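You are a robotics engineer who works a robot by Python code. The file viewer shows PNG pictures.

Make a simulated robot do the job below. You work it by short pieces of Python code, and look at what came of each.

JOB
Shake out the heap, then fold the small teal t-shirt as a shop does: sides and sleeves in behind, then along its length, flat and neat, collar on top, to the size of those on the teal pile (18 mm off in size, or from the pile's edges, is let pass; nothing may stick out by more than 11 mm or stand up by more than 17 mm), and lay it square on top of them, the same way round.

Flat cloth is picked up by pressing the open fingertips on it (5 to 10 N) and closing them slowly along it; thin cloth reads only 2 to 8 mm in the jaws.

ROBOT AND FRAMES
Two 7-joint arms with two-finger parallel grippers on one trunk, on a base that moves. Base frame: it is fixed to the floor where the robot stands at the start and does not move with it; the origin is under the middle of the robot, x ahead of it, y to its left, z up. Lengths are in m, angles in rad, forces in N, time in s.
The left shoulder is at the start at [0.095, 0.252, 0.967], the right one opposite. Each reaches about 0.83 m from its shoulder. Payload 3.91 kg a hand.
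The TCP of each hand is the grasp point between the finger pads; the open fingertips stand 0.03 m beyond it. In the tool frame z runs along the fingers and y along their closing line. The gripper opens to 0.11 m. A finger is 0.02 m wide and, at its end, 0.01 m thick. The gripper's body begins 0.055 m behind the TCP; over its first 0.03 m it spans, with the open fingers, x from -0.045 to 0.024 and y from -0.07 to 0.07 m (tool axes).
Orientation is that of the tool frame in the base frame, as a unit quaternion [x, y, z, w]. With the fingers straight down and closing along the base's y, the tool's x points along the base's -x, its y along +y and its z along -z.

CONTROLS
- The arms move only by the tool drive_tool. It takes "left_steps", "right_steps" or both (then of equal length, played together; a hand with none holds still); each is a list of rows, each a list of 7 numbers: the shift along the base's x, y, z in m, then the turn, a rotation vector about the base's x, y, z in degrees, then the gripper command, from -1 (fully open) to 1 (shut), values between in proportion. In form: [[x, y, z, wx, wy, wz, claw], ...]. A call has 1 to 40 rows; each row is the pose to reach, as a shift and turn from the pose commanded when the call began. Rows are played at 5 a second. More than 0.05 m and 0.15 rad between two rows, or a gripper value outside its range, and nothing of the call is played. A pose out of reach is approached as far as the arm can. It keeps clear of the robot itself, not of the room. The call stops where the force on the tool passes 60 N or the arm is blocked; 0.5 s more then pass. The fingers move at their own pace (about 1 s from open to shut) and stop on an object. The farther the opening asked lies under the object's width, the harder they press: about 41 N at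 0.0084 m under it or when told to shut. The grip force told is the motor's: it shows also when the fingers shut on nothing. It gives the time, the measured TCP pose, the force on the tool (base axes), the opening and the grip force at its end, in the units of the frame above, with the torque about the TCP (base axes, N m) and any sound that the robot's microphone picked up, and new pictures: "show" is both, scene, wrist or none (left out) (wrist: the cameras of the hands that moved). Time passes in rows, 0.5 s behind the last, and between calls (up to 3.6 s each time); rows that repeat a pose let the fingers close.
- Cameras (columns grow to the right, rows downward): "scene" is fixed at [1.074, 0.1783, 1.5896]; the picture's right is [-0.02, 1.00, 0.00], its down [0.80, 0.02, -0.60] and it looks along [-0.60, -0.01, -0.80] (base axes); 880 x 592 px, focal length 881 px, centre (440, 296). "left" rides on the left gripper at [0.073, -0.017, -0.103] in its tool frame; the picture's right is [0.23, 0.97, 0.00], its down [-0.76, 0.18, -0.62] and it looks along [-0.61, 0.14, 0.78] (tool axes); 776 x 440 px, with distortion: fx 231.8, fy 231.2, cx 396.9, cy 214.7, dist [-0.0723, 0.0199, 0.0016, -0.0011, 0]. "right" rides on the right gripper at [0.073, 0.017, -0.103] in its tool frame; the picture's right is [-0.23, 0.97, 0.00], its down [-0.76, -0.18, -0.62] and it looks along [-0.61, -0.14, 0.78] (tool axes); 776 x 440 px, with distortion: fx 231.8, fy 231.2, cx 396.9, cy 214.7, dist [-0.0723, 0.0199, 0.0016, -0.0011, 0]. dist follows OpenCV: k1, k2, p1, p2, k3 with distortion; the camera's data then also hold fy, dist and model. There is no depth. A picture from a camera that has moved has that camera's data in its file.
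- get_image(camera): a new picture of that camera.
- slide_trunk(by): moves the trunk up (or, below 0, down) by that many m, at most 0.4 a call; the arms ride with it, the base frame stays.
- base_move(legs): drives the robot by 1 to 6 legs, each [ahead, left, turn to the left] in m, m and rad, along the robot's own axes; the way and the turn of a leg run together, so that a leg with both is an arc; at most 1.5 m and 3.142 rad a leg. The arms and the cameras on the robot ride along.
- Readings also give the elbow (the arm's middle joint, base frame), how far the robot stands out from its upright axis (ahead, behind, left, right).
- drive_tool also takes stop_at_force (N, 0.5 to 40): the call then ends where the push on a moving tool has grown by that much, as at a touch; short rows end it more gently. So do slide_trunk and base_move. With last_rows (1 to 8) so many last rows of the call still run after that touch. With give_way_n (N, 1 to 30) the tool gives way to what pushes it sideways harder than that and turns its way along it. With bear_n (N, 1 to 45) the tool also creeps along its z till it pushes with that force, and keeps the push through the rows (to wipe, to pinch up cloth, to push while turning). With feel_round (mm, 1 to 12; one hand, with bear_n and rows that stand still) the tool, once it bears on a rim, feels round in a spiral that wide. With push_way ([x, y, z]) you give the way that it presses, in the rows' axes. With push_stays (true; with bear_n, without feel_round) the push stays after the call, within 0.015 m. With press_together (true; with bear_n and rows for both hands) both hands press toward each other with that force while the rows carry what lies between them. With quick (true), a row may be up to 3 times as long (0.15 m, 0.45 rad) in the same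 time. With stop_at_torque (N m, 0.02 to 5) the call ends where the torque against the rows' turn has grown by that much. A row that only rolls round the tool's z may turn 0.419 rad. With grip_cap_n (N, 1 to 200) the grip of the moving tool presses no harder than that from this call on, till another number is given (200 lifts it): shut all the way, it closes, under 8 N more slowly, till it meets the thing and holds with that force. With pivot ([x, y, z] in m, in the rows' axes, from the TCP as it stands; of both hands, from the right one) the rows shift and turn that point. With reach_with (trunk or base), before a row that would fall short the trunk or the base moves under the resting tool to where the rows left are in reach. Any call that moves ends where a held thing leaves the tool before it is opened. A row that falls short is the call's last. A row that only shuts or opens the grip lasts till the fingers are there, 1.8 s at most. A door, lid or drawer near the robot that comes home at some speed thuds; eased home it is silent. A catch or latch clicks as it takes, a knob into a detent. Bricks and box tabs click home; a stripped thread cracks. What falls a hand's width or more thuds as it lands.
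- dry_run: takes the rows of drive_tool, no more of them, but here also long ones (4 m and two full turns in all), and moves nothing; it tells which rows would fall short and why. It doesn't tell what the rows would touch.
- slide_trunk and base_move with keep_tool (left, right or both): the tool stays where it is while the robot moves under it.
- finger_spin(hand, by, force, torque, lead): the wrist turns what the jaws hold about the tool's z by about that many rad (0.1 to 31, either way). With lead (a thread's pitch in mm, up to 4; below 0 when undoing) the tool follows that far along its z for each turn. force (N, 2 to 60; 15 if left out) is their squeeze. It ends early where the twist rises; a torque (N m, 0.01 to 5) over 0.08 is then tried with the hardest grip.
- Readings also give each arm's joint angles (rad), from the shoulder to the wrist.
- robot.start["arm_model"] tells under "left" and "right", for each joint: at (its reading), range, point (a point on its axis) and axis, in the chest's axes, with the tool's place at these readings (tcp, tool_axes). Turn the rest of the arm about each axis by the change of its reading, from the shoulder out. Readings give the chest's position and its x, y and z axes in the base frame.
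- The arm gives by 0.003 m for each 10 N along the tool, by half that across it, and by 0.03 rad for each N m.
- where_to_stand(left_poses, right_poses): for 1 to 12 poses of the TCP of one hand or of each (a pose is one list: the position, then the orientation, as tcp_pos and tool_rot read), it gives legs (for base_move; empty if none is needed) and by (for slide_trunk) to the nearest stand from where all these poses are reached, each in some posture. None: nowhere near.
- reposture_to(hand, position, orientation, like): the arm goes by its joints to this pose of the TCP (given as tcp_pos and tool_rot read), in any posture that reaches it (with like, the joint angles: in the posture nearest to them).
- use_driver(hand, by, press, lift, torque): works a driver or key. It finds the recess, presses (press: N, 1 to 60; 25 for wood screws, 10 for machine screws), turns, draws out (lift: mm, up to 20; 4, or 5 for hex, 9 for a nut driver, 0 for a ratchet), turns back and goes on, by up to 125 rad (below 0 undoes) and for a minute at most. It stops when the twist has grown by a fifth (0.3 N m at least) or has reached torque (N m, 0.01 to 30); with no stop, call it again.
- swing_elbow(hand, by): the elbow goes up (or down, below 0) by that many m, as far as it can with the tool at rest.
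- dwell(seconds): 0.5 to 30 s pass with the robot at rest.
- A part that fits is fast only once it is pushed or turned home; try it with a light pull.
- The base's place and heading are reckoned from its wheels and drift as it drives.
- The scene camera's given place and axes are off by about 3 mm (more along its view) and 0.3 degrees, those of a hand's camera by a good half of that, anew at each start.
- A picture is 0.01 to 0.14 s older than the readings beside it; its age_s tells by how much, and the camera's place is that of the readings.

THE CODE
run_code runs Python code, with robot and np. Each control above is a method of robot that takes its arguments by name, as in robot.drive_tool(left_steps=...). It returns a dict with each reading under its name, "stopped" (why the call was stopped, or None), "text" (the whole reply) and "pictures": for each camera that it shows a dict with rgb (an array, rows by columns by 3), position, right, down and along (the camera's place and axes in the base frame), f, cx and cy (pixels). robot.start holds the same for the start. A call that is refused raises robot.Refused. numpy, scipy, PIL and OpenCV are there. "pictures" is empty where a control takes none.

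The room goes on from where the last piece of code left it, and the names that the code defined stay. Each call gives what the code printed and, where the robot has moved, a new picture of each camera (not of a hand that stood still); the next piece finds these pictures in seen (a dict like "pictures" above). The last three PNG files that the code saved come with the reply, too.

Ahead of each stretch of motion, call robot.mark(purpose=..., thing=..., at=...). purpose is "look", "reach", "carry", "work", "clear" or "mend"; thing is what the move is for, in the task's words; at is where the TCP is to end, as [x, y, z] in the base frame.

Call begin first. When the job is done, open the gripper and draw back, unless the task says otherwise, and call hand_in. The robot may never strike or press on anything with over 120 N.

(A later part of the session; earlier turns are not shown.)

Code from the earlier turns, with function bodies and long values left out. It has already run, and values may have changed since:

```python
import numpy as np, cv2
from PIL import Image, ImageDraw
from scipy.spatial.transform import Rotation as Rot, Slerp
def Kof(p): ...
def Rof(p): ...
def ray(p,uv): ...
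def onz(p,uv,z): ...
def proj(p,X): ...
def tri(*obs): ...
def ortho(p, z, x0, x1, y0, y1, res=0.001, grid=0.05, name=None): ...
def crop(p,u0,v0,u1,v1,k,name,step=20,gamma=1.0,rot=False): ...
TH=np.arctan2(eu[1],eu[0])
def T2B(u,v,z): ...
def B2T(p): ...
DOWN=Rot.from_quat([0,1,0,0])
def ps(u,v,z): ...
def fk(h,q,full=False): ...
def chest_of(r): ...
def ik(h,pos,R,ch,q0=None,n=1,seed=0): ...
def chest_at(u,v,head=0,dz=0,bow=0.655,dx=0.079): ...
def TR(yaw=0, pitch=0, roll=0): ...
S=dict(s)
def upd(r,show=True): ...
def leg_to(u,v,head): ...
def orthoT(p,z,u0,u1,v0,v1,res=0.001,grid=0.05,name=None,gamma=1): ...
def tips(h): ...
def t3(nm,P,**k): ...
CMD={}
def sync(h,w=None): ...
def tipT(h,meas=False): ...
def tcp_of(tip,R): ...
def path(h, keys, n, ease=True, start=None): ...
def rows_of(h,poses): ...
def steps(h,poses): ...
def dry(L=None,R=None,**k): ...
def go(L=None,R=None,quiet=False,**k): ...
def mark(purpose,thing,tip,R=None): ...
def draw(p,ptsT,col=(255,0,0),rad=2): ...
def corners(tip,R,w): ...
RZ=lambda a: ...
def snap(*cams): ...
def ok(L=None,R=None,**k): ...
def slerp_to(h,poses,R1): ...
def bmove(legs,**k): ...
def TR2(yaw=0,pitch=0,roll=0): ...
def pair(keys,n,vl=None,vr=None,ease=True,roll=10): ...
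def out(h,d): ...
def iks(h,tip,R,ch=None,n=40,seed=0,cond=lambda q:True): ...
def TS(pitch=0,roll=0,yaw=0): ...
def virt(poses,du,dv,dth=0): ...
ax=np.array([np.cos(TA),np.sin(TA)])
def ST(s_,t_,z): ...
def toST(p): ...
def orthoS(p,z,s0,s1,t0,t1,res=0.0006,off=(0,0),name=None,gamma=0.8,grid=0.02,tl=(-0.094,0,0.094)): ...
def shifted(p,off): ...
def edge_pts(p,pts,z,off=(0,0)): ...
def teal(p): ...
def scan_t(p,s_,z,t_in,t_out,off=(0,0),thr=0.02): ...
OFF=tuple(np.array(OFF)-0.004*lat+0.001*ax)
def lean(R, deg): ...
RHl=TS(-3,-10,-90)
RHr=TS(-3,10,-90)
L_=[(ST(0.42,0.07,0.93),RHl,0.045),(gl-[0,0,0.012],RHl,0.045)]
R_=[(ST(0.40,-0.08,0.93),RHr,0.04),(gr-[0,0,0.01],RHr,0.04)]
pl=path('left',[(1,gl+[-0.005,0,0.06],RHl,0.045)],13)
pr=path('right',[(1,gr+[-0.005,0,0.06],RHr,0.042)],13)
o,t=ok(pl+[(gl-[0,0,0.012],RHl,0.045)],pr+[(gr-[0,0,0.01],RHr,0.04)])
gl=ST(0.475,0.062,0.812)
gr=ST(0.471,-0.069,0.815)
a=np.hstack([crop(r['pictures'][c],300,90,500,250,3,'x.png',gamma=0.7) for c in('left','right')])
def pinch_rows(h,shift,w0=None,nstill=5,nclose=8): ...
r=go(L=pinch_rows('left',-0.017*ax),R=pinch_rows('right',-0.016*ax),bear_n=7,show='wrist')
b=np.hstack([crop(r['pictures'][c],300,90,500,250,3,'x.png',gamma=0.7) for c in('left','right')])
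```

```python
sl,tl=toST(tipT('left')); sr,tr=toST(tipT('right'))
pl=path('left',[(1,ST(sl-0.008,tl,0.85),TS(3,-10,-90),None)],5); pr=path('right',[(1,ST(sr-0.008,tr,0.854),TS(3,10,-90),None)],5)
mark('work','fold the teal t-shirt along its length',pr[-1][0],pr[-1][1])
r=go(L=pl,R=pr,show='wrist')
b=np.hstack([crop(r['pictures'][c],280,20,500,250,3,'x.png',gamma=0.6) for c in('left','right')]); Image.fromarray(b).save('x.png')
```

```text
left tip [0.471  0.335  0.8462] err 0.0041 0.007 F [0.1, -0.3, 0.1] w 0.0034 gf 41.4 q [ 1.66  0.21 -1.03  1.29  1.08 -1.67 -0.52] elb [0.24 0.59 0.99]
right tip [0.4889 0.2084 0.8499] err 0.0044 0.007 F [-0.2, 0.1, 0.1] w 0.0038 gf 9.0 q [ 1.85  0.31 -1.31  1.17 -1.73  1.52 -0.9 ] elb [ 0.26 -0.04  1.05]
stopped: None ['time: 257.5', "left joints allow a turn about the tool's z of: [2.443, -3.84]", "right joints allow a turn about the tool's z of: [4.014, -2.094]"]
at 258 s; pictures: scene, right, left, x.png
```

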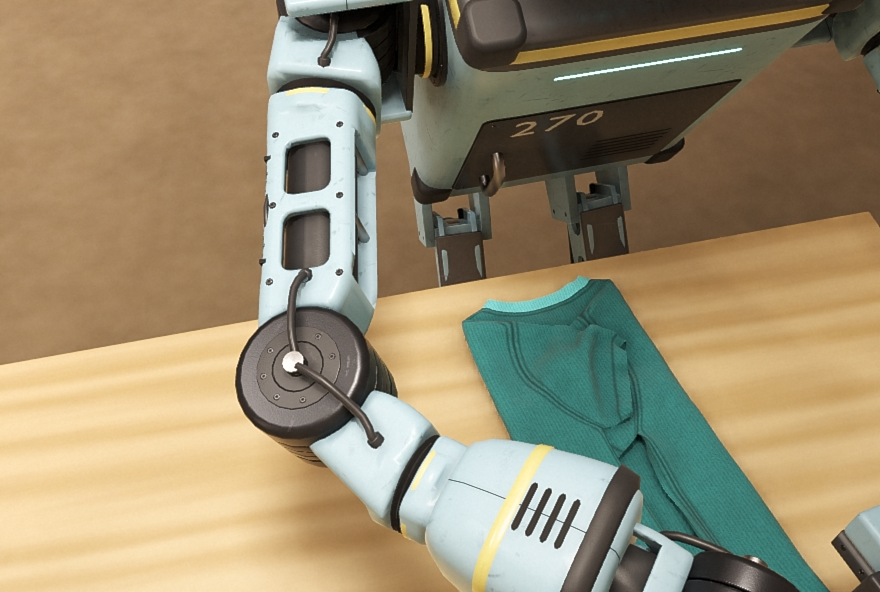

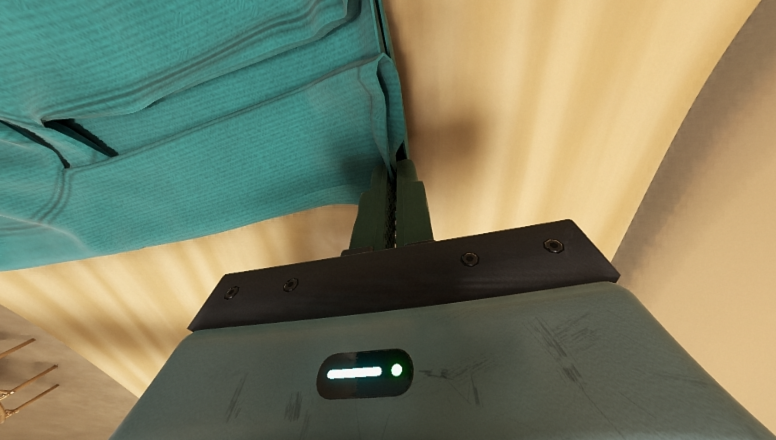

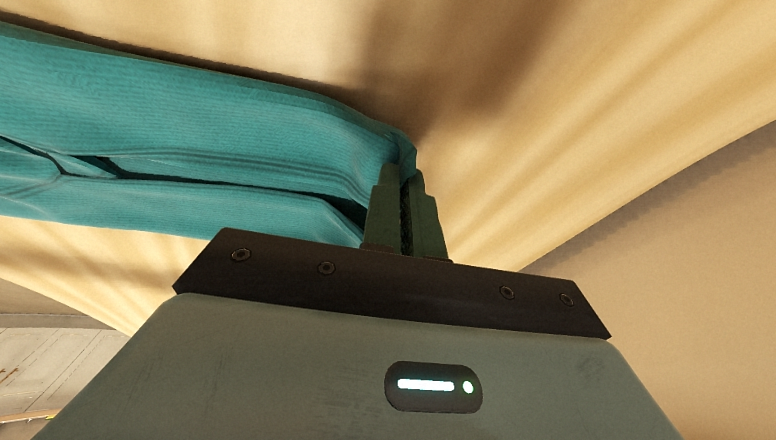

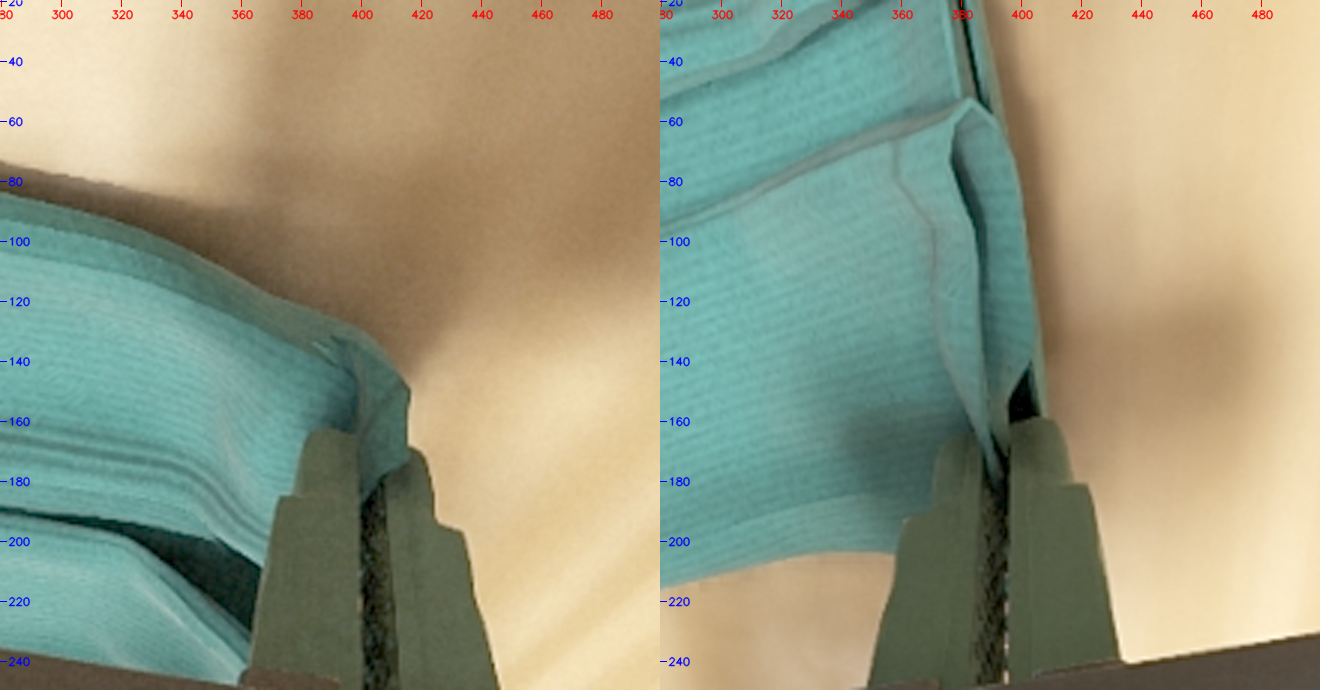

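```python
P33=snap()
for z in(0.808,0.82,0.835): print(z,edge_pts(P33['right'],[(407,158),(404,120),(396,70),(387,30),(382,2)],z).round(3).tolist())
print(toST(B2T(P33['right']['position'])),P33['right']['position'][2])
crop(P33['right'],300,0,460,220,5,'a.png',gamma=0.6,step=10)
crop(P33['left'],260,70,460,260,5,'b.png',gamma=0.5,step=10)
```

```text
0.808 [[0.454, -0.068], [0.458, -0.039], [0.46, -0.005], [0.459, 0.019], [0.46, 0.035]]
0.82 [[0.454, -0.065], [0.458, -0.038], [0.459, -0.006], [0.459, 0.017], [0.46, 0.031]]
0.835 [[0.454, -0.061], [0.458, -0.036], [0.459, -0.007], [0.459, 0.014], [0.459, 0.027]]
[ 0.4562 -0.0195] 0.9946
at 258 s; pictures: a.png, b.png
```

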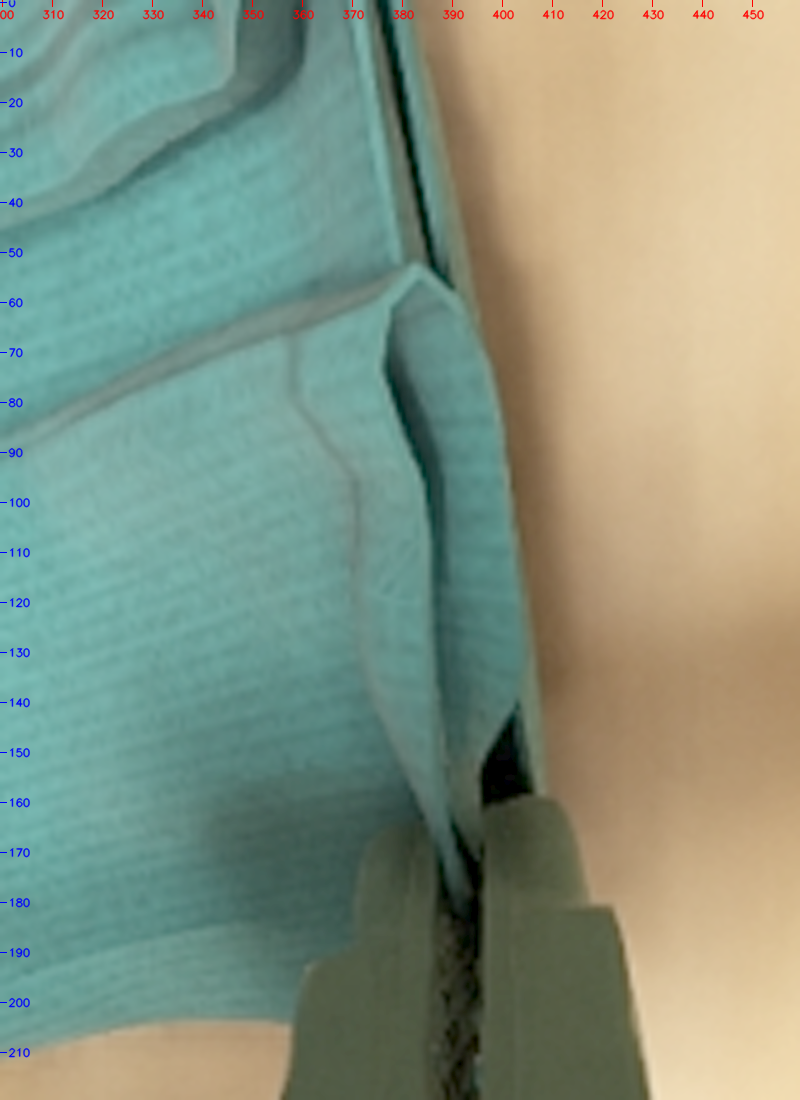

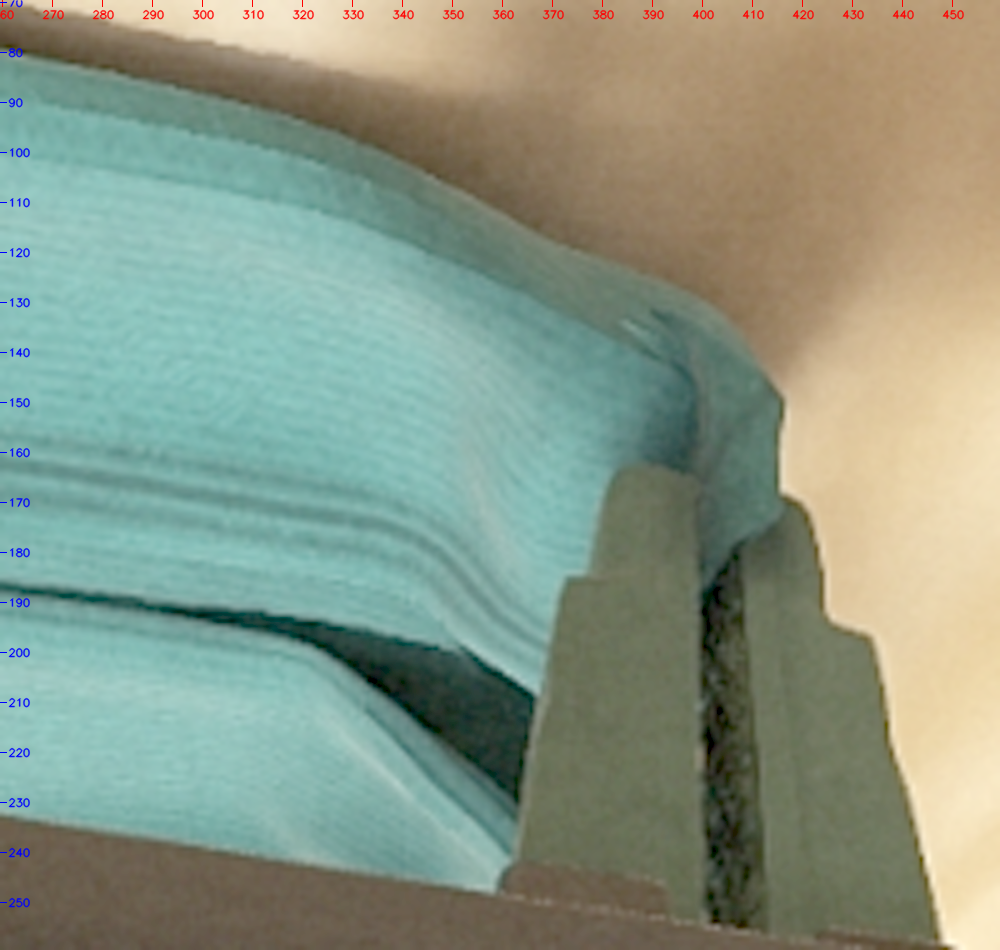

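```python
sync('left');sync('right')
import inspect
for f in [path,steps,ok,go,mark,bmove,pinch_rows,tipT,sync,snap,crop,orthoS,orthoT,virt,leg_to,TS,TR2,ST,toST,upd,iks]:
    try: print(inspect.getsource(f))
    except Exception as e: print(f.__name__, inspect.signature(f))
P34=snap('scene','left','right')
print(type(P34), P34.keys() if hasattr(P34,'keys') else None)
```

```text
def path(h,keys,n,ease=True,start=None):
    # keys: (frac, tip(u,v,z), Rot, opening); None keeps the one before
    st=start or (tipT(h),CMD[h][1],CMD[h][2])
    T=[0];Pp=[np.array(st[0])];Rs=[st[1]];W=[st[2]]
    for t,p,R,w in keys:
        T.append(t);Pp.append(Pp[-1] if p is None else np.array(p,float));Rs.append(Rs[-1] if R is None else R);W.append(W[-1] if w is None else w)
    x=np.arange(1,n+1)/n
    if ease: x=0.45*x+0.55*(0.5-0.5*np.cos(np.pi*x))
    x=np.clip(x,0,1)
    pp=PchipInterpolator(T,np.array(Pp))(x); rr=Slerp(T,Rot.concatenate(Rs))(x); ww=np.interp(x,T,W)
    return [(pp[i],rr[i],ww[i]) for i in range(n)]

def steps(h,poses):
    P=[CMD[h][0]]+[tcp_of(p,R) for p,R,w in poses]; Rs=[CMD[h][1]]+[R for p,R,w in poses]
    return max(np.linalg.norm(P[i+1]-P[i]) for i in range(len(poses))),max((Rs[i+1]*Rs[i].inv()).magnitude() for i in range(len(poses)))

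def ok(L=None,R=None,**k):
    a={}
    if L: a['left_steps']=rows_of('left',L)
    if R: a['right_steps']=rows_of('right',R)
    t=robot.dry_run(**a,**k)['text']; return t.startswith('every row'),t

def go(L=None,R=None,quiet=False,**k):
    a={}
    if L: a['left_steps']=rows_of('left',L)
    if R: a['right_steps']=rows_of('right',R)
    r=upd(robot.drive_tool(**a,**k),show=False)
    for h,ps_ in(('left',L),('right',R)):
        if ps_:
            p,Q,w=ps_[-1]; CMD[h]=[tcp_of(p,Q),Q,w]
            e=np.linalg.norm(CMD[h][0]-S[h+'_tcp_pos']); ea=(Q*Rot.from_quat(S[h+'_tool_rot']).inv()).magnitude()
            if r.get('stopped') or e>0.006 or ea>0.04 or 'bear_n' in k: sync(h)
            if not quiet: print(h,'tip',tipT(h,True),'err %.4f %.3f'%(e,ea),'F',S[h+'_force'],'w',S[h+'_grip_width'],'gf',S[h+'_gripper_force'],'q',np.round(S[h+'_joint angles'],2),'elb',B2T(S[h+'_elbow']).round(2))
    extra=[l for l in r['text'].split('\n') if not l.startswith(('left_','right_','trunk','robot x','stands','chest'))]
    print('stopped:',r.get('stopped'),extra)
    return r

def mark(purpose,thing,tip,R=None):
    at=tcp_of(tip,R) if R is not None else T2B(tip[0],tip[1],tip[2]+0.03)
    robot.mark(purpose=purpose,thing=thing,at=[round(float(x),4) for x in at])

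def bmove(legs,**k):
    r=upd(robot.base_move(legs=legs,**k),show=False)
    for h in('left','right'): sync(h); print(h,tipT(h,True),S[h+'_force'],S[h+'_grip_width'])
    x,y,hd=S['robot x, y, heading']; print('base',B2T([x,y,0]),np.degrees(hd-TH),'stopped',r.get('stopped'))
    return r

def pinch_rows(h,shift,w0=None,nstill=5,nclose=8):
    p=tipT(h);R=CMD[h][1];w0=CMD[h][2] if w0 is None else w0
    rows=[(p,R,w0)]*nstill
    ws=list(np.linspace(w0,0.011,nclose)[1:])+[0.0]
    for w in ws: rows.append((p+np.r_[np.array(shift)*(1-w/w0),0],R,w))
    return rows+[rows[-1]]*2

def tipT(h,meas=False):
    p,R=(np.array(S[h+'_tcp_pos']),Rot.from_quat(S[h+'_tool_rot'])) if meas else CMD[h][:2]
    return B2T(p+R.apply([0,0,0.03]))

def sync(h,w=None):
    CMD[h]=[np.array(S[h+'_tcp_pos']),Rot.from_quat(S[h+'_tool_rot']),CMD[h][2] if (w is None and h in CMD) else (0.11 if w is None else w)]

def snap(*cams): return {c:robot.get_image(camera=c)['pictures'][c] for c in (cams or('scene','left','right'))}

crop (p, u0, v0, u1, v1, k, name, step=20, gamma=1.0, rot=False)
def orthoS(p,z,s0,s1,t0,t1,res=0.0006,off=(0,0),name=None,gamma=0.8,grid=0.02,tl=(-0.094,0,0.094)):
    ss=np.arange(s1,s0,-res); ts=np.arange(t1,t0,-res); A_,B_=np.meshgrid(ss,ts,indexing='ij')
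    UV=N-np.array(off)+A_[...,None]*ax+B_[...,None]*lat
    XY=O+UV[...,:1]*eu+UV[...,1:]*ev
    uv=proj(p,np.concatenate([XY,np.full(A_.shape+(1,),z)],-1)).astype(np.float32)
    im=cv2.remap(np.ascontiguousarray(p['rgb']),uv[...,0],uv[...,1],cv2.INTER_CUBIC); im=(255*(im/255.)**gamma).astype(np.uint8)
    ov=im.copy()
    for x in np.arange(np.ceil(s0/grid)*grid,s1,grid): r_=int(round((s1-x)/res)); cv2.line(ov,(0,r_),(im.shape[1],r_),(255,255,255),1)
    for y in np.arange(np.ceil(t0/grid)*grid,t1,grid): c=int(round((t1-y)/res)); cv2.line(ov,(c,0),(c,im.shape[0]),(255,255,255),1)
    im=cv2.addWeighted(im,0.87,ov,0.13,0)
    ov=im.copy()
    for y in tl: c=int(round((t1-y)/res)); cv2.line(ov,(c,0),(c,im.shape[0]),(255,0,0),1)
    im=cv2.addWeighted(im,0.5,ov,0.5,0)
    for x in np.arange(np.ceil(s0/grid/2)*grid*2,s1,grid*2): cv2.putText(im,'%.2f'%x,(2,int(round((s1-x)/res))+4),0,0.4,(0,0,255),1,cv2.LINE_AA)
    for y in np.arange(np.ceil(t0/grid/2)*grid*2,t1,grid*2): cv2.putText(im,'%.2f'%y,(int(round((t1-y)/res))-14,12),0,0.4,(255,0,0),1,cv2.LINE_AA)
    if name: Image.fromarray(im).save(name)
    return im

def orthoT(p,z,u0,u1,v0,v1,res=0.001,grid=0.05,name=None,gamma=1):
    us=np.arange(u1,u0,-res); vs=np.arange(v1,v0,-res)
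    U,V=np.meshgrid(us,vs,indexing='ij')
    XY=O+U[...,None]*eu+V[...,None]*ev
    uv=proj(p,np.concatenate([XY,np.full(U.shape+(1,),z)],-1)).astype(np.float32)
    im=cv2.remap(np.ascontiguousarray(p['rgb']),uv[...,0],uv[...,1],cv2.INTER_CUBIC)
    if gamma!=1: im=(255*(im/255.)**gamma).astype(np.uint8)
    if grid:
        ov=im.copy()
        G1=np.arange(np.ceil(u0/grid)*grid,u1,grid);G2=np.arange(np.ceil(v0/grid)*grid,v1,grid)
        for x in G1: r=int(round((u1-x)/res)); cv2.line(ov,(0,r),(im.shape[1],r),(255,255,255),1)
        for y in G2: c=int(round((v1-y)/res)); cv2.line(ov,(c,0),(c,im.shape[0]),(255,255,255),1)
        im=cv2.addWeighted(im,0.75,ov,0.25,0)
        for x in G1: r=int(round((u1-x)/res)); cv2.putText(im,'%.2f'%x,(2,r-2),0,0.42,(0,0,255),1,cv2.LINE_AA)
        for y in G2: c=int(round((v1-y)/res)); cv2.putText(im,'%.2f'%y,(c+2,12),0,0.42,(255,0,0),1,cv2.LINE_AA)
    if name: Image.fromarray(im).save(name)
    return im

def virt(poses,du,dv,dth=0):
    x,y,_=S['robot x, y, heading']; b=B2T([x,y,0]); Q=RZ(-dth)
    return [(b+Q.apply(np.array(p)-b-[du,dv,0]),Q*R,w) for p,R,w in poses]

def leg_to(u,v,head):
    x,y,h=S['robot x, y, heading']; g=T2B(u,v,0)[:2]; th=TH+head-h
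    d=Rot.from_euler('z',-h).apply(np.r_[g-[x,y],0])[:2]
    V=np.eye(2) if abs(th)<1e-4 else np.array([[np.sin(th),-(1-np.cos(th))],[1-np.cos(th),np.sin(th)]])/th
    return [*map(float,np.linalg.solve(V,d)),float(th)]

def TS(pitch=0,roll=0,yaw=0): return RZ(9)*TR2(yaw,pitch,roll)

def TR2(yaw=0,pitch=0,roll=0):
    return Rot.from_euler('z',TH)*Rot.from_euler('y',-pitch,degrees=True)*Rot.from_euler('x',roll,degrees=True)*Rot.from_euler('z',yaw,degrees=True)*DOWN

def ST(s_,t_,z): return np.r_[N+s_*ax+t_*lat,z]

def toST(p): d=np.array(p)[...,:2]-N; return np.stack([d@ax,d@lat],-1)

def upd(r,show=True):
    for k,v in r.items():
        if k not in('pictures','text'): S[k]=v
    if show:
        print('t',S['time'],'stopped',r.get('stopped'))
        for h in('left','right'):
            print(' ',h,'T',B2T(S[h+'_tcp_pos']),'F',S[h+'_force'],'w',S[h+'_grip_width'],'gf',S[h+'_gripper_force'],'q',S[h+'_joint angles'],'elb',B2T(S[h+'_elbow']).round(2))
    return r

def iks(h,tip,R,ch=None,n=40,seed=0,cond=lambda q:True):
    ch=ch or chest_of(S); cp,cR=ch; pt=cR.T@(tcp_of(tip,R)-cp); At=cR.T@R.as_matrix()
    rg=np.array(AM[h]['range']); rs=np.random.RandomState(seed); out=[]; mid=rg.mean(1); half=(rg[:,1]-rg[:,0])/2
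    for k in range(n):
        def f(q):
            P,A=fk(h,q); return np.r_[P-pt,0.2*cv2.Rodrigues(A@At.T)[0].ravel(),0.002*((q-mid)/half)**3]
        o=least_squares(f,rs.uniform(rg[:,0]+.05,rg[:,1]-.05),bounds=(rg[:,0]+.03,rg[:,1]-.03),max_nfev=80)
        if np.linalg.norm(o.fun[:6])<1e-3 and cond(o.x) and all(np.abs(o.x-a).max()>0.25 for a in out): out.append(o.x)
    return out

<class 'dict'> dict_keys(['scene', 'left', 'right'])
at 258 s; pictures: none, as the robot has not moved
```

```python
for c in P34: Image.fromarray(P34[c]['rgb']).resize((P34[c]['rgb'].shape[1]*3//2,P34[c]['rgb'].shape[0]*3//2),Image.LANCZOS).save(f'n_{c}.png')
for h in('left','right'): print(h,tipT(h,True),toST(tipT(h,True)),S[h+'_grip_width'],S[h+'_gripper_force'],S[h+'_force'],CMD[h][2])
print(S.keys())
```

```text
left [0.471  0.335  0.8462] [0.4487 0.0603] 0.0034 41.4 [0.1, -0.3, 0.1] 0.0
right [0.4889 0.2084 0.8499] [ 0.4462 -0.0676] 0.0038 9.0 [-0.2, 0.1, 0.1] 0.0
dict_keys(['stopped', 'text', 'time', 'left_tcp_pos', 'left_tool_rot', 'left_force', 'left_wrist_torque', 'left_grip_width', 'left_gripper_force', 'left_joint angles', 'left_elbow', 'right_tcp_pos', 'right_tool_rot', 'right_force', 'right_wrist_torque', 'right_grip_width', 'right_gripper_force', 'right_joint angles', 'right_elbow', 'trunk travel left (down, up)', 'robot x, y, heading', 'stands out', 'chest position', 'chest axes', 'pictures', 'arm_model', "right joints allow a turn about the tool's z of", 'stopped in row 8 (right hand)', 'left_mean force', 'right_mean force', "left joints allow a turn about the tool's z of", 'left hand out of reach, approached as far as the arm can'])
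at 258 s; pictures: n_scene.png, n_left.png, n_right.png
```

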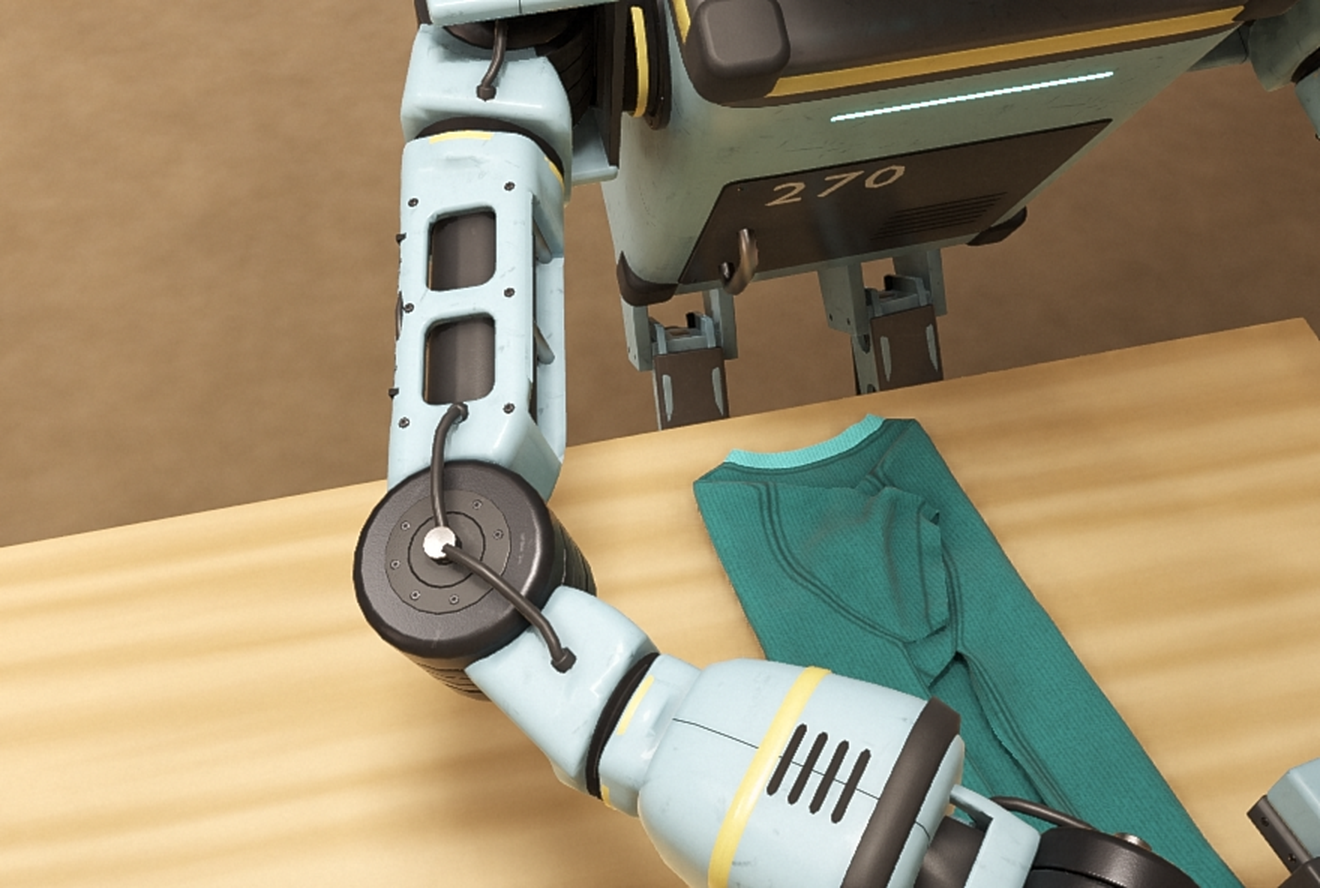

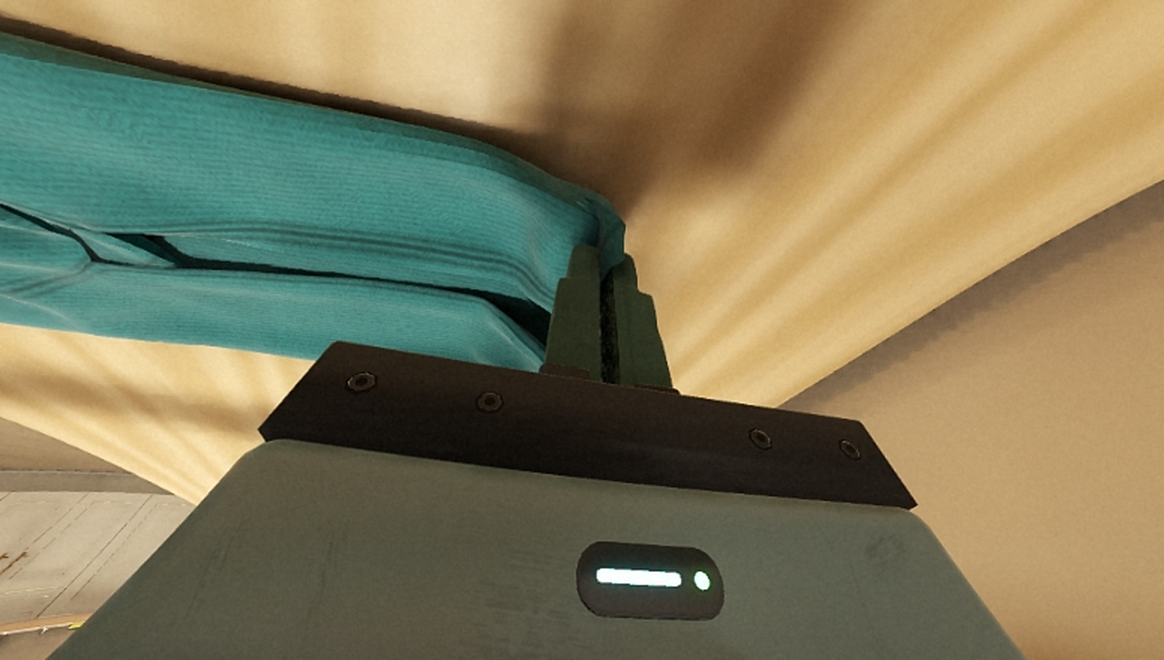

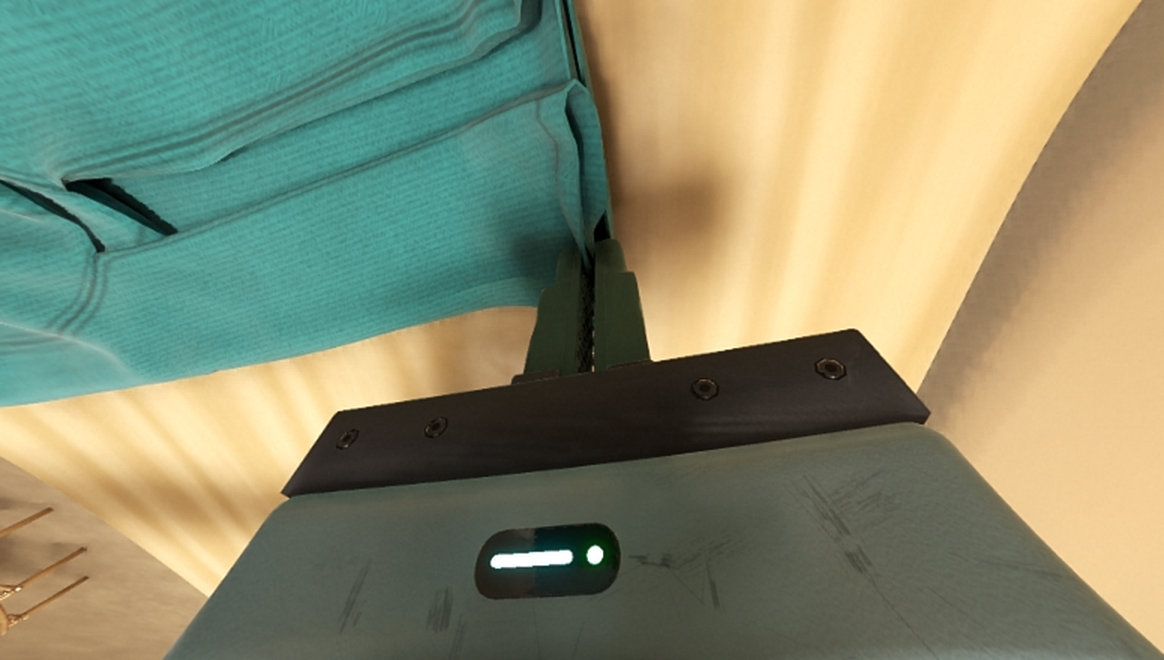

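```python
crop(P34['right'],330,0,470,200,6,'cr.png',gamma=0.7)
crop(P34['left'],320,80,470,220,6,'cl.png',gamma=0.7)
for h in('left','right'): print(h,P34[h]['position'],B2T(P34[h]['position']),toST(B2T(P34[h]['position'])))
```

```text
left [0.8151 0.5741 0.9653] [0.4325 0.4234 0.9653] [0.4247 0.1536]
right [0.9117 0.427  0.9946] [0.4911 0.2575 0.9946] [ 0.4562 -0.0195]
at 258 s; pictures: cr.png, cl.png
```

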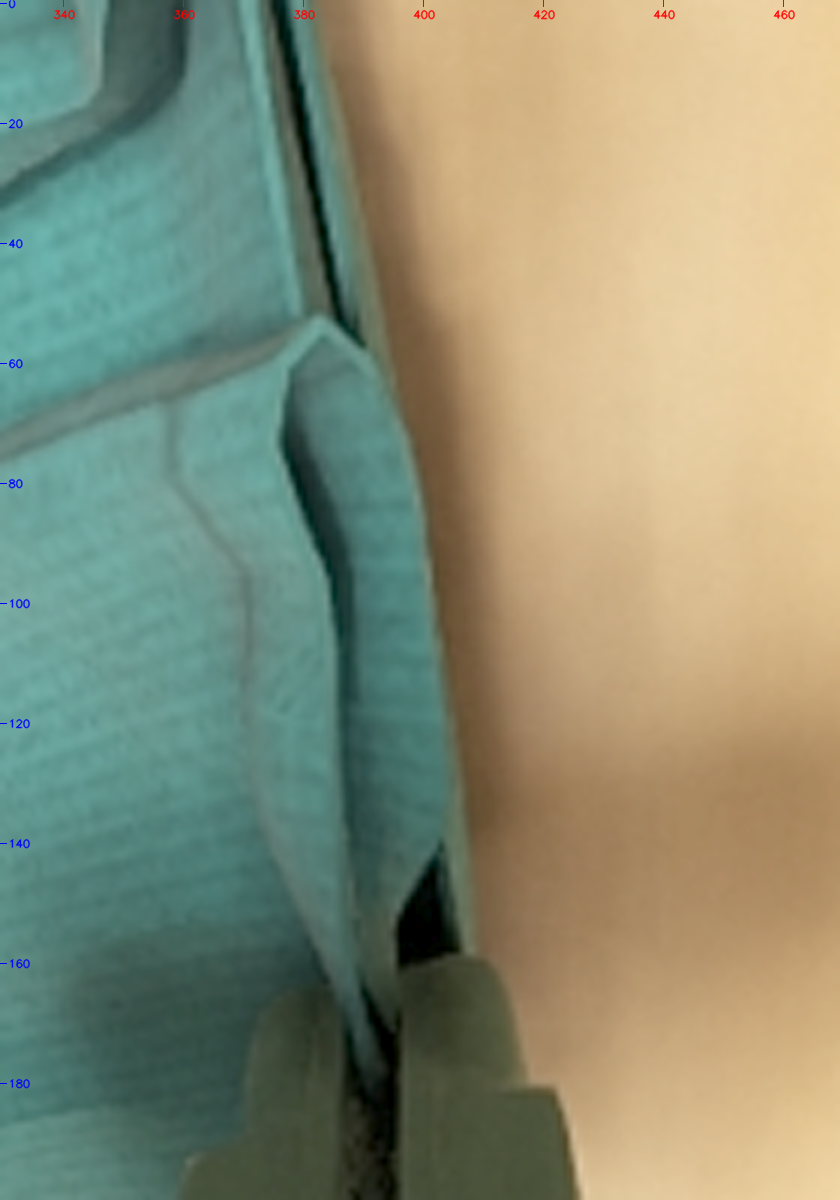

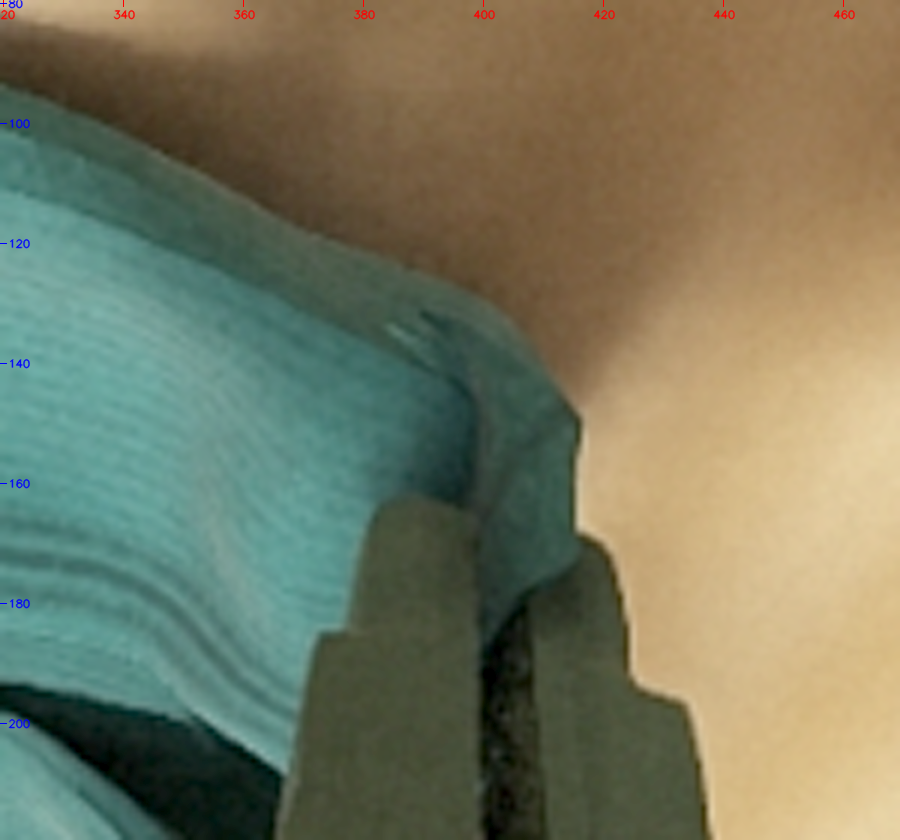

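```python
g=[k for k in globals() if not k.startswith('_')]
print(g[-70:])
def angs(R):
    M=(Rot.from_euler('z',TH)*RZ(9)).inv()*R*(Rot.from_euler('z',-90,degrees=True)*DOWN).inv()
    a=M.as_euler('YXZ',degrees=True); return (-a[0],a[1],a[2])
for k in g[-70:]:
    v=globals()[k]
    if isinstance(v,Rot) and v.single: print(k,np.round(angs(v),1))
    elif isinstance(v,list) and len(v) and isinstance(v[0],tuple) and len(v[0])==3 and isinstance(v[0][1],Rot):
        print(k,len(v),toST(v[0][0]).round(4),v[0][0][2].round(4),np.round(angs(v[0][1]),1),v[0][2],'->',toST(v[-1][0]).round(4),v[-1][0][2].round(4),np.round(angs(v[-1][1]),1),v[-1][2])
for k in ['L','R','Lp','Rp','RL','RR']:
    if k in globals():
        v=globals()[k]
        if isinstance(v,Rot): print(k,np.round(angs(v),1))
        elif isinstance(v,list): print(k,len(v),toST(v[0][0]).round(4),v[0][0][2].round(4),np.round(angs(v[0][1]),1),v[0][2],'->',toST(v[-1][0]).round(4),v[-1][0][2].round(4),np.round(angs(v[-1][1]),1),v[-1][2])
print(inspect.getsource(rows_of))
print(S['text'] if 'text' in S else '')
```

```text
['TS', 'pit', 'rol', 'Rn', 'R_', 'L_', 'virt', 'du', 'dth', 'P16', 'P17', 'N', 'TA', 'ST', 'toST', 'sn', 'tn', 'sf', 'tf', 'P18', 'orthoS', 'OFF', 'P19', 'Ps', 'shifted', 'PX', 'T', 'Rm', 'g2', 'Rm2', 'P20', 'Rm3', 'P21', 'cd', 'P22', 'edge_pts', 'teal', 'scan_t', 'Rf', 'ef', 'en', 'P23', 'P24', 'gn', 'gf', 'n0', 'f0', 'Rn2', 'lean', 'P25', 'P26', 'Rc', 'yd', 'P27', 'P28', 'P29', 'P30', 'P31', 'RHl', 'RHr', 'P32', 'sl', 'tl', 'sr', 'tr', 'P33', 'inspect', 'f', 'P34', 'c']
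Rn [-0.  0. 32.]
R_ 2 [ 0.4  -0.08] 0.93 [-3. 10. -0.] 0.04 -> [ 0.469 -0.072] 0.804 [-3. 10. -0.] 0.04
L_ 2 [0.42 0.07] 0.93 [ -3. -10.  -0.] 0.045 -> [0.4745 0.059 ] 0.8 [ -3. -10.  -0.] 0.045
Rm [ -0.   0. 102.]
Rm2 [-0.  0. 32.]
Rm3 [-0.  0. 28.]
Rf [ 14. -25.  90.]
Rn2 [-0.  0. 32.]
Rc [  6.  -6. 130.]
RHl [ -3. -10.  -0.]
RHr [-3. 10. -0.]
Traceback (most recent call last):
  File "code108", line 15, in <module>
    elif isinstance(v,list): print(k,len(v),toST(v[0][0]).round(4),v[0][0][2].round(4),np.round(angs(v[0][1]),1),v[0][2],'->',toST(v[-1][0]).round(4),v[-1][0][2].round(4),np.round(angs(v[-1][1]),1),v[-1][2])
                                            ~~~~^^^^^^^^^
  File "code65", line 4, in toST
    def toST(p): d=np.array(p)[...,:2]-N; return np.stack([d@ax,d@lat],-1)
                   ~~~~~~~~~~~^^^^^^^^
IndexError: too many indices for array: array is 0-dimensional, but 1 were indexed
at 258 s; pictures: none, as the robot has not moved
```

```python
p=P34['right']
def stb(s,t,z): q=ST(s,t,z); return T2B(*q)
for z in (0.806,0.82,0.835,0.846):
    print(z,[ (px,toST(B2T(onz(p,*px,z))).round(3).tolist()) for px in [(382,0),(372,0),(392,58),(403,120),(407,158),(360,8),(383,54)]])
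im=p['rgb'].copy()
im=cv2.resize(im[:220,200:520],None,fx=4,fy=4,interpolation=cv2.INTER_CUBIC)
im=(255*(im/255.)**1.0).astype(np.uint8)
Image.fromarray(im).save('cr.png')
p=P34['left']
im=cv2.resize(p['rgb'][40:260,200:520],None,fx=4,fy=4,interpolation=cv2.INTER_CUBIC)
im=(255*(im/255.)**0.6).astype(np.uint8)
Image.fromarray(im).save('cl.png')
for z in (0.806,0.82,0.835,0.846):
    print(z,[ (px,toST(B2T(onz(p,*px,z))).round(3).tolist()) for px in [(416,148),(415,168),(400,130),(370,117),(320,94)]])
```

```text
Traceback (most recent call last):
  File "code109", line 4, in <module>
    print(z,[ (px,toST(B2T(onz(p,*px,z))).round(3).tolist()) for px in [(382,0),(372,0),(392,58),(403,120),(407,158),(360,8),(383,54)]])
                           ~~~^^^^^^^^^
TypeError: onz() takes 3 positional arguments but 4 were given
at 258 s; pictures: none, as the robot has not moved
```

```python
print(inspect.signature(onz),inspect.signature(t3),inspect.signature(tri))
p=P34['right']
for z in (0.806,0.82,0.835,0.846):
    print(z,[ (px,toST(B2T(onz(p,px,z))).round(3).tolist()) for px in [(382,0),(372,0),(392,58),(403,120),(407,158),(360,8),(383,54)]])
im=p['rgb'].copy()
im=cv2.resize(im[:220,200:520],None,fx=4,fy=4,interpolation=cv2.INTER_CUBIC)
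Image.fromarray(im).save('cr.png')
p=P34['left']
im=cv2.resize(p['rgb'][40:260,200:520],None,fx=4,fy=4,interpolation=cv2.INTER_CUBIC)
im=(255*(im/255.)**0.6).astype(np.uint8)
Image.fromarray(im).save('cl.png')
for z in (0.806,0.82,0.835,0.846):
    print(z,[ (px,toST(B2T(onz(p,px,z))).round(3).tolist()) for px in [(416,148),(415,168),(400,130),(370,117),(320,94)]])
```

```text
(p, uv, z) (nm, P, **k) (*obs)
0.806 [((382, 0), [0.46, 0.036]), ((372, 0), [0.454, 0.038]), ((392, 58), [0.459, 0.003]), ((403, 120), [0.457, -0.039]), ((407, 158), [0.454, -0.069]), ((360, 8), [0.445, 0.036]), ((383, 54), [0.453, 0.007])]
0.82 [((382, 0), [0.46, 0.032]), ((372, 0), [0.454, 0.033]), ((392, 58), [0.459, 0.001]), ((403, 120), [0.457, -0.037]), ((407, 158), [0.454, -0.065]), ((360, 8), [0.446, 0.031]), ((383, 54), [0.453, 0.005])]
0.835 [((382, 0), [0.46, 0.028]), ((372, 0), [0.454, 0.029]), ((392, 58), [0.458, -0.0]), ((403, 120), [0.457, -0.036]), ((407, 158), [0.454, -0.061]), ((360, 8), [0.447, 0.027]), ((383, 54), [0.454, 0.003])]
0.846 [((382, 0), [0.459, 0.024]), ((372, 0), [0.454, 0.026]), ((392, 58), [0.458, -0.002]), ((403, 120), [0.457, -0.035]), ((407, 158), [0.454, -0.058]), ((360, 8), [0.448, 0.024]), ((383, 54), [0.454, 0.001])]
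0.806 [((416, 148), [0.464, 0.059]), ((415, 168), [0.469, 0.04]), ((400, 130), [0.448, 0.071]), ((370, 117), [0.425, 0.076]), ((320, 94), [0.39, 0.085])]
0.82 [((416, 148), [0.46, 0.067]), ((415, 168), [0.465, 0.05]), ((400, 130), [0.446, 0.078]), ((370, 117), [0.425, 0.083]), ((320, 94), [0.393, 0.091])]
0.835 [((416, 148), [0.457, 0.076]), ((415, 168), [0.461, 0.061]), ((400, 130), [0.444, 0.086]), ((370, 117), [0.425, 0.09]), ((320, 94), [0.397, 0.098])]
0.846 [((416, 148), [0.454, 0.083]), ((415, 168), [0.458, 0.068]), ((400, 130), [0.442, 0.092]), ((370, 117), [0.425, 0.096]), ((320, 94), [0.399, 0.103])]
at 258 s; pictures: cr.png, cl.png
```

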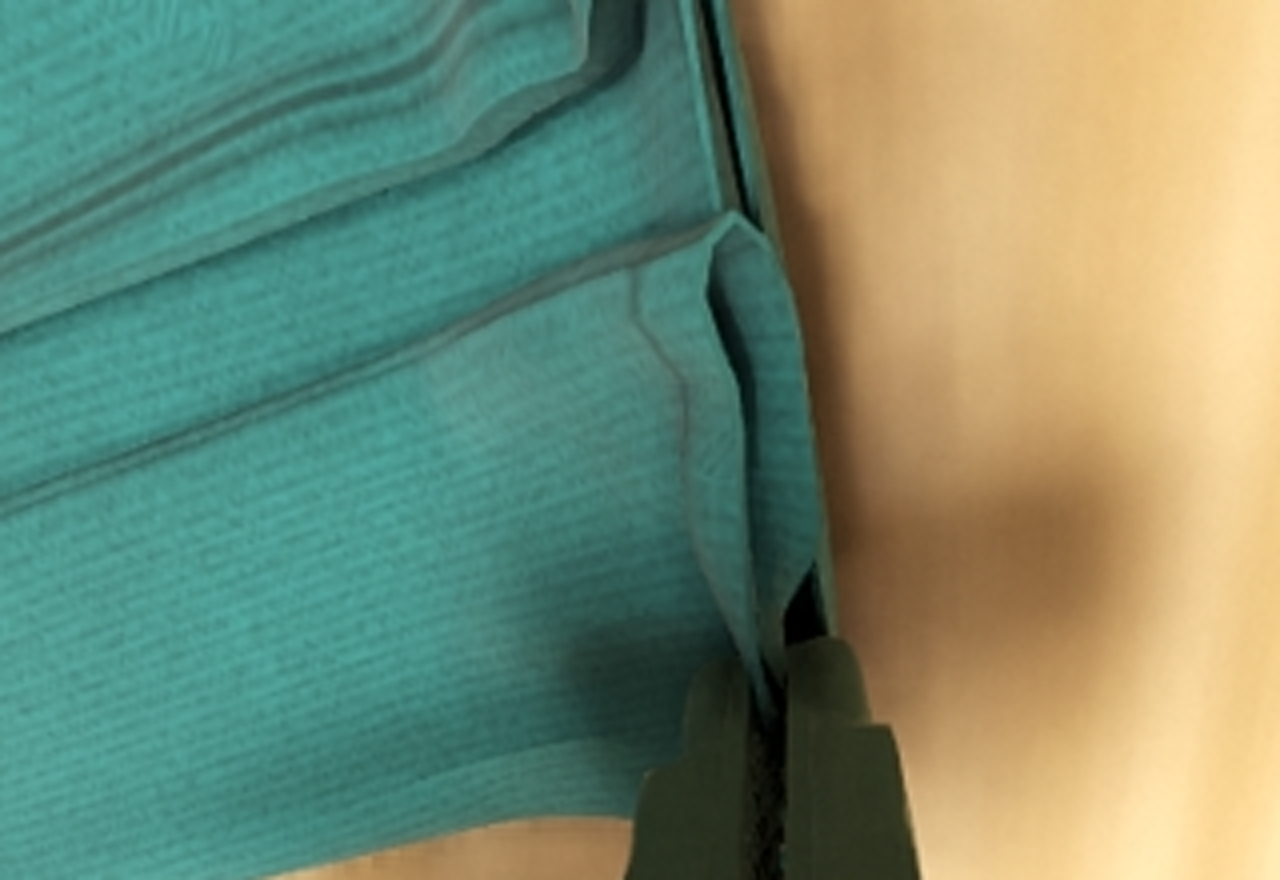

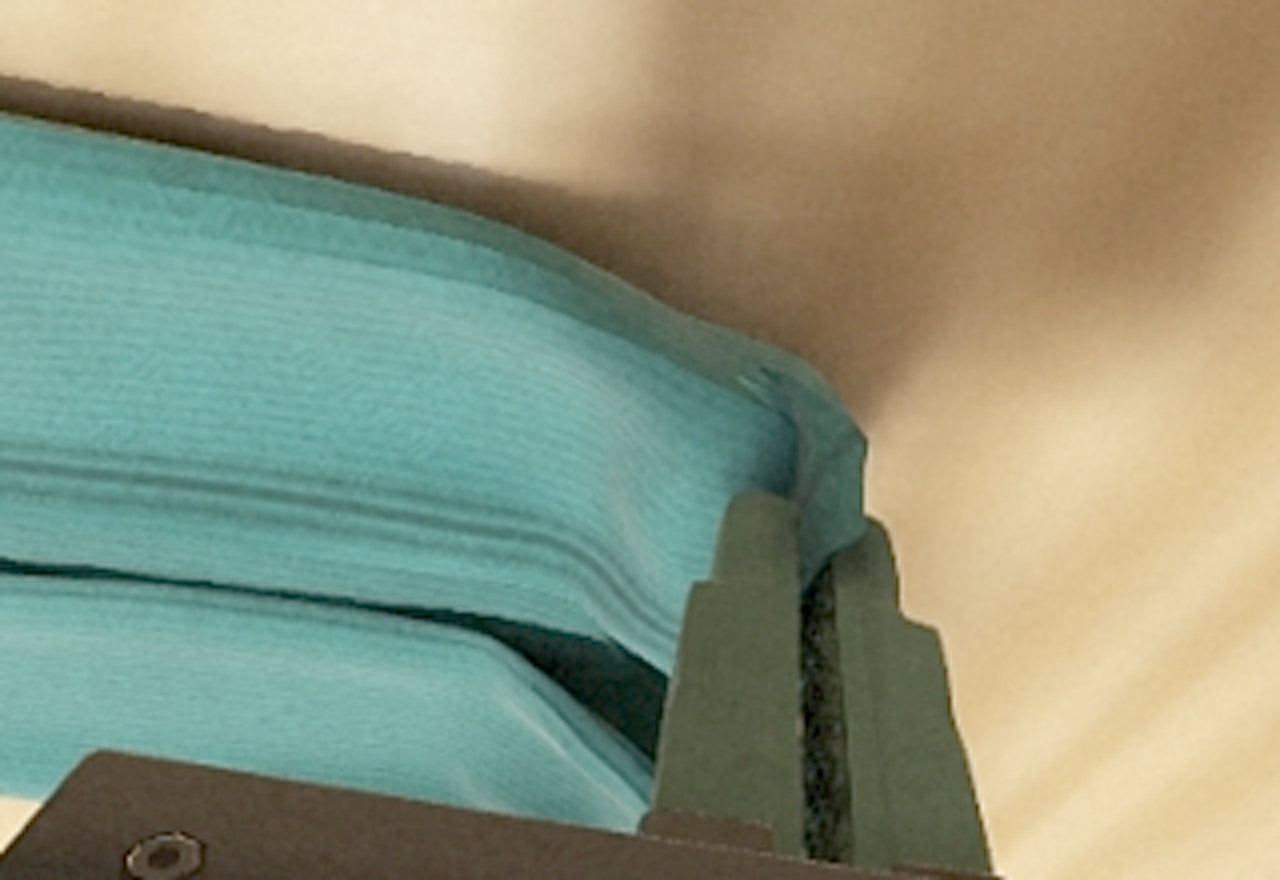

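```python
for pit in(-8,-11,-14):
  for rl,rr in((-2,2),(-4,4),(-6,6)):
    L=[(ST(0.45,0.062,0.84),TS(0,-8,-90),0.0),(ST(0.47,0.066,0.803),TS(pit,rl,-90),0.055)]
    R=[(ST(0.45,-0.07,0.84),TS(0,8,-90),0.0),(ST(0.47,-0.074,0.806),TS(pit,rr,-90),0.055)]
    o,t=ok(L,R); print(pit,rl,rr,o,'' if o else t[:400])
```

```text
-8 -2 2 True 
-8 -4 4 True 
-8 -6 6 True 
-11 -2 2 False right hand would fall short: row 2 (row 2: the arm is stretched; short by 0.006 m and 0.035 rad; the last pose is in reach with the trunk moved by -0.05 m; with reach_with the robot looks for a place from which the rows are in reach)
-11 -4 4 False right hand would fall short: row 2 (row 2: the arm is stretched; short by 0.004 m and 0.017 rad; the last pose is in reach with the trunk moved by -0.05 m; with reach_with the robot looks for a place from which the rows are in reach)
-11 -6 6 False right hand would fall short: row 2 (row 2: the arm is stretched; short by 0.004 m and 0.017 rad; the last pose is in reach with the trunk moved by -0.05 m; with reach_with the robot looks for a place from which the rows are in reach)
-14 -2 2 False right hand would fall short: row 2 (row 2: the arm is stretched; short by 0.01 m and 0.052 rad; the last pose is in reach with the trunk moved by -0.1 m; with reach_with the robot looks for a place from which the rows are in reach)
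-14 -4 4 False right hand would fall short: row 2 (row 2: the arm is stretched; short by 0.01 m and 0.052 rad; the last pose is in reach with the trunk moved by -0.1 m; with reach_with the robot looks for a place from which the rows are in reach)
-14 -6 6 False right hand would fall short: row 2 (row 2: the arm is stretched; short by 0.009 m and 0.052 rad; the last pose is in reach with the trunk moved by -0.1 m; with reach_with the robot looks for a place from which the rows are in reach)
at 258 s; pictures: scene
```

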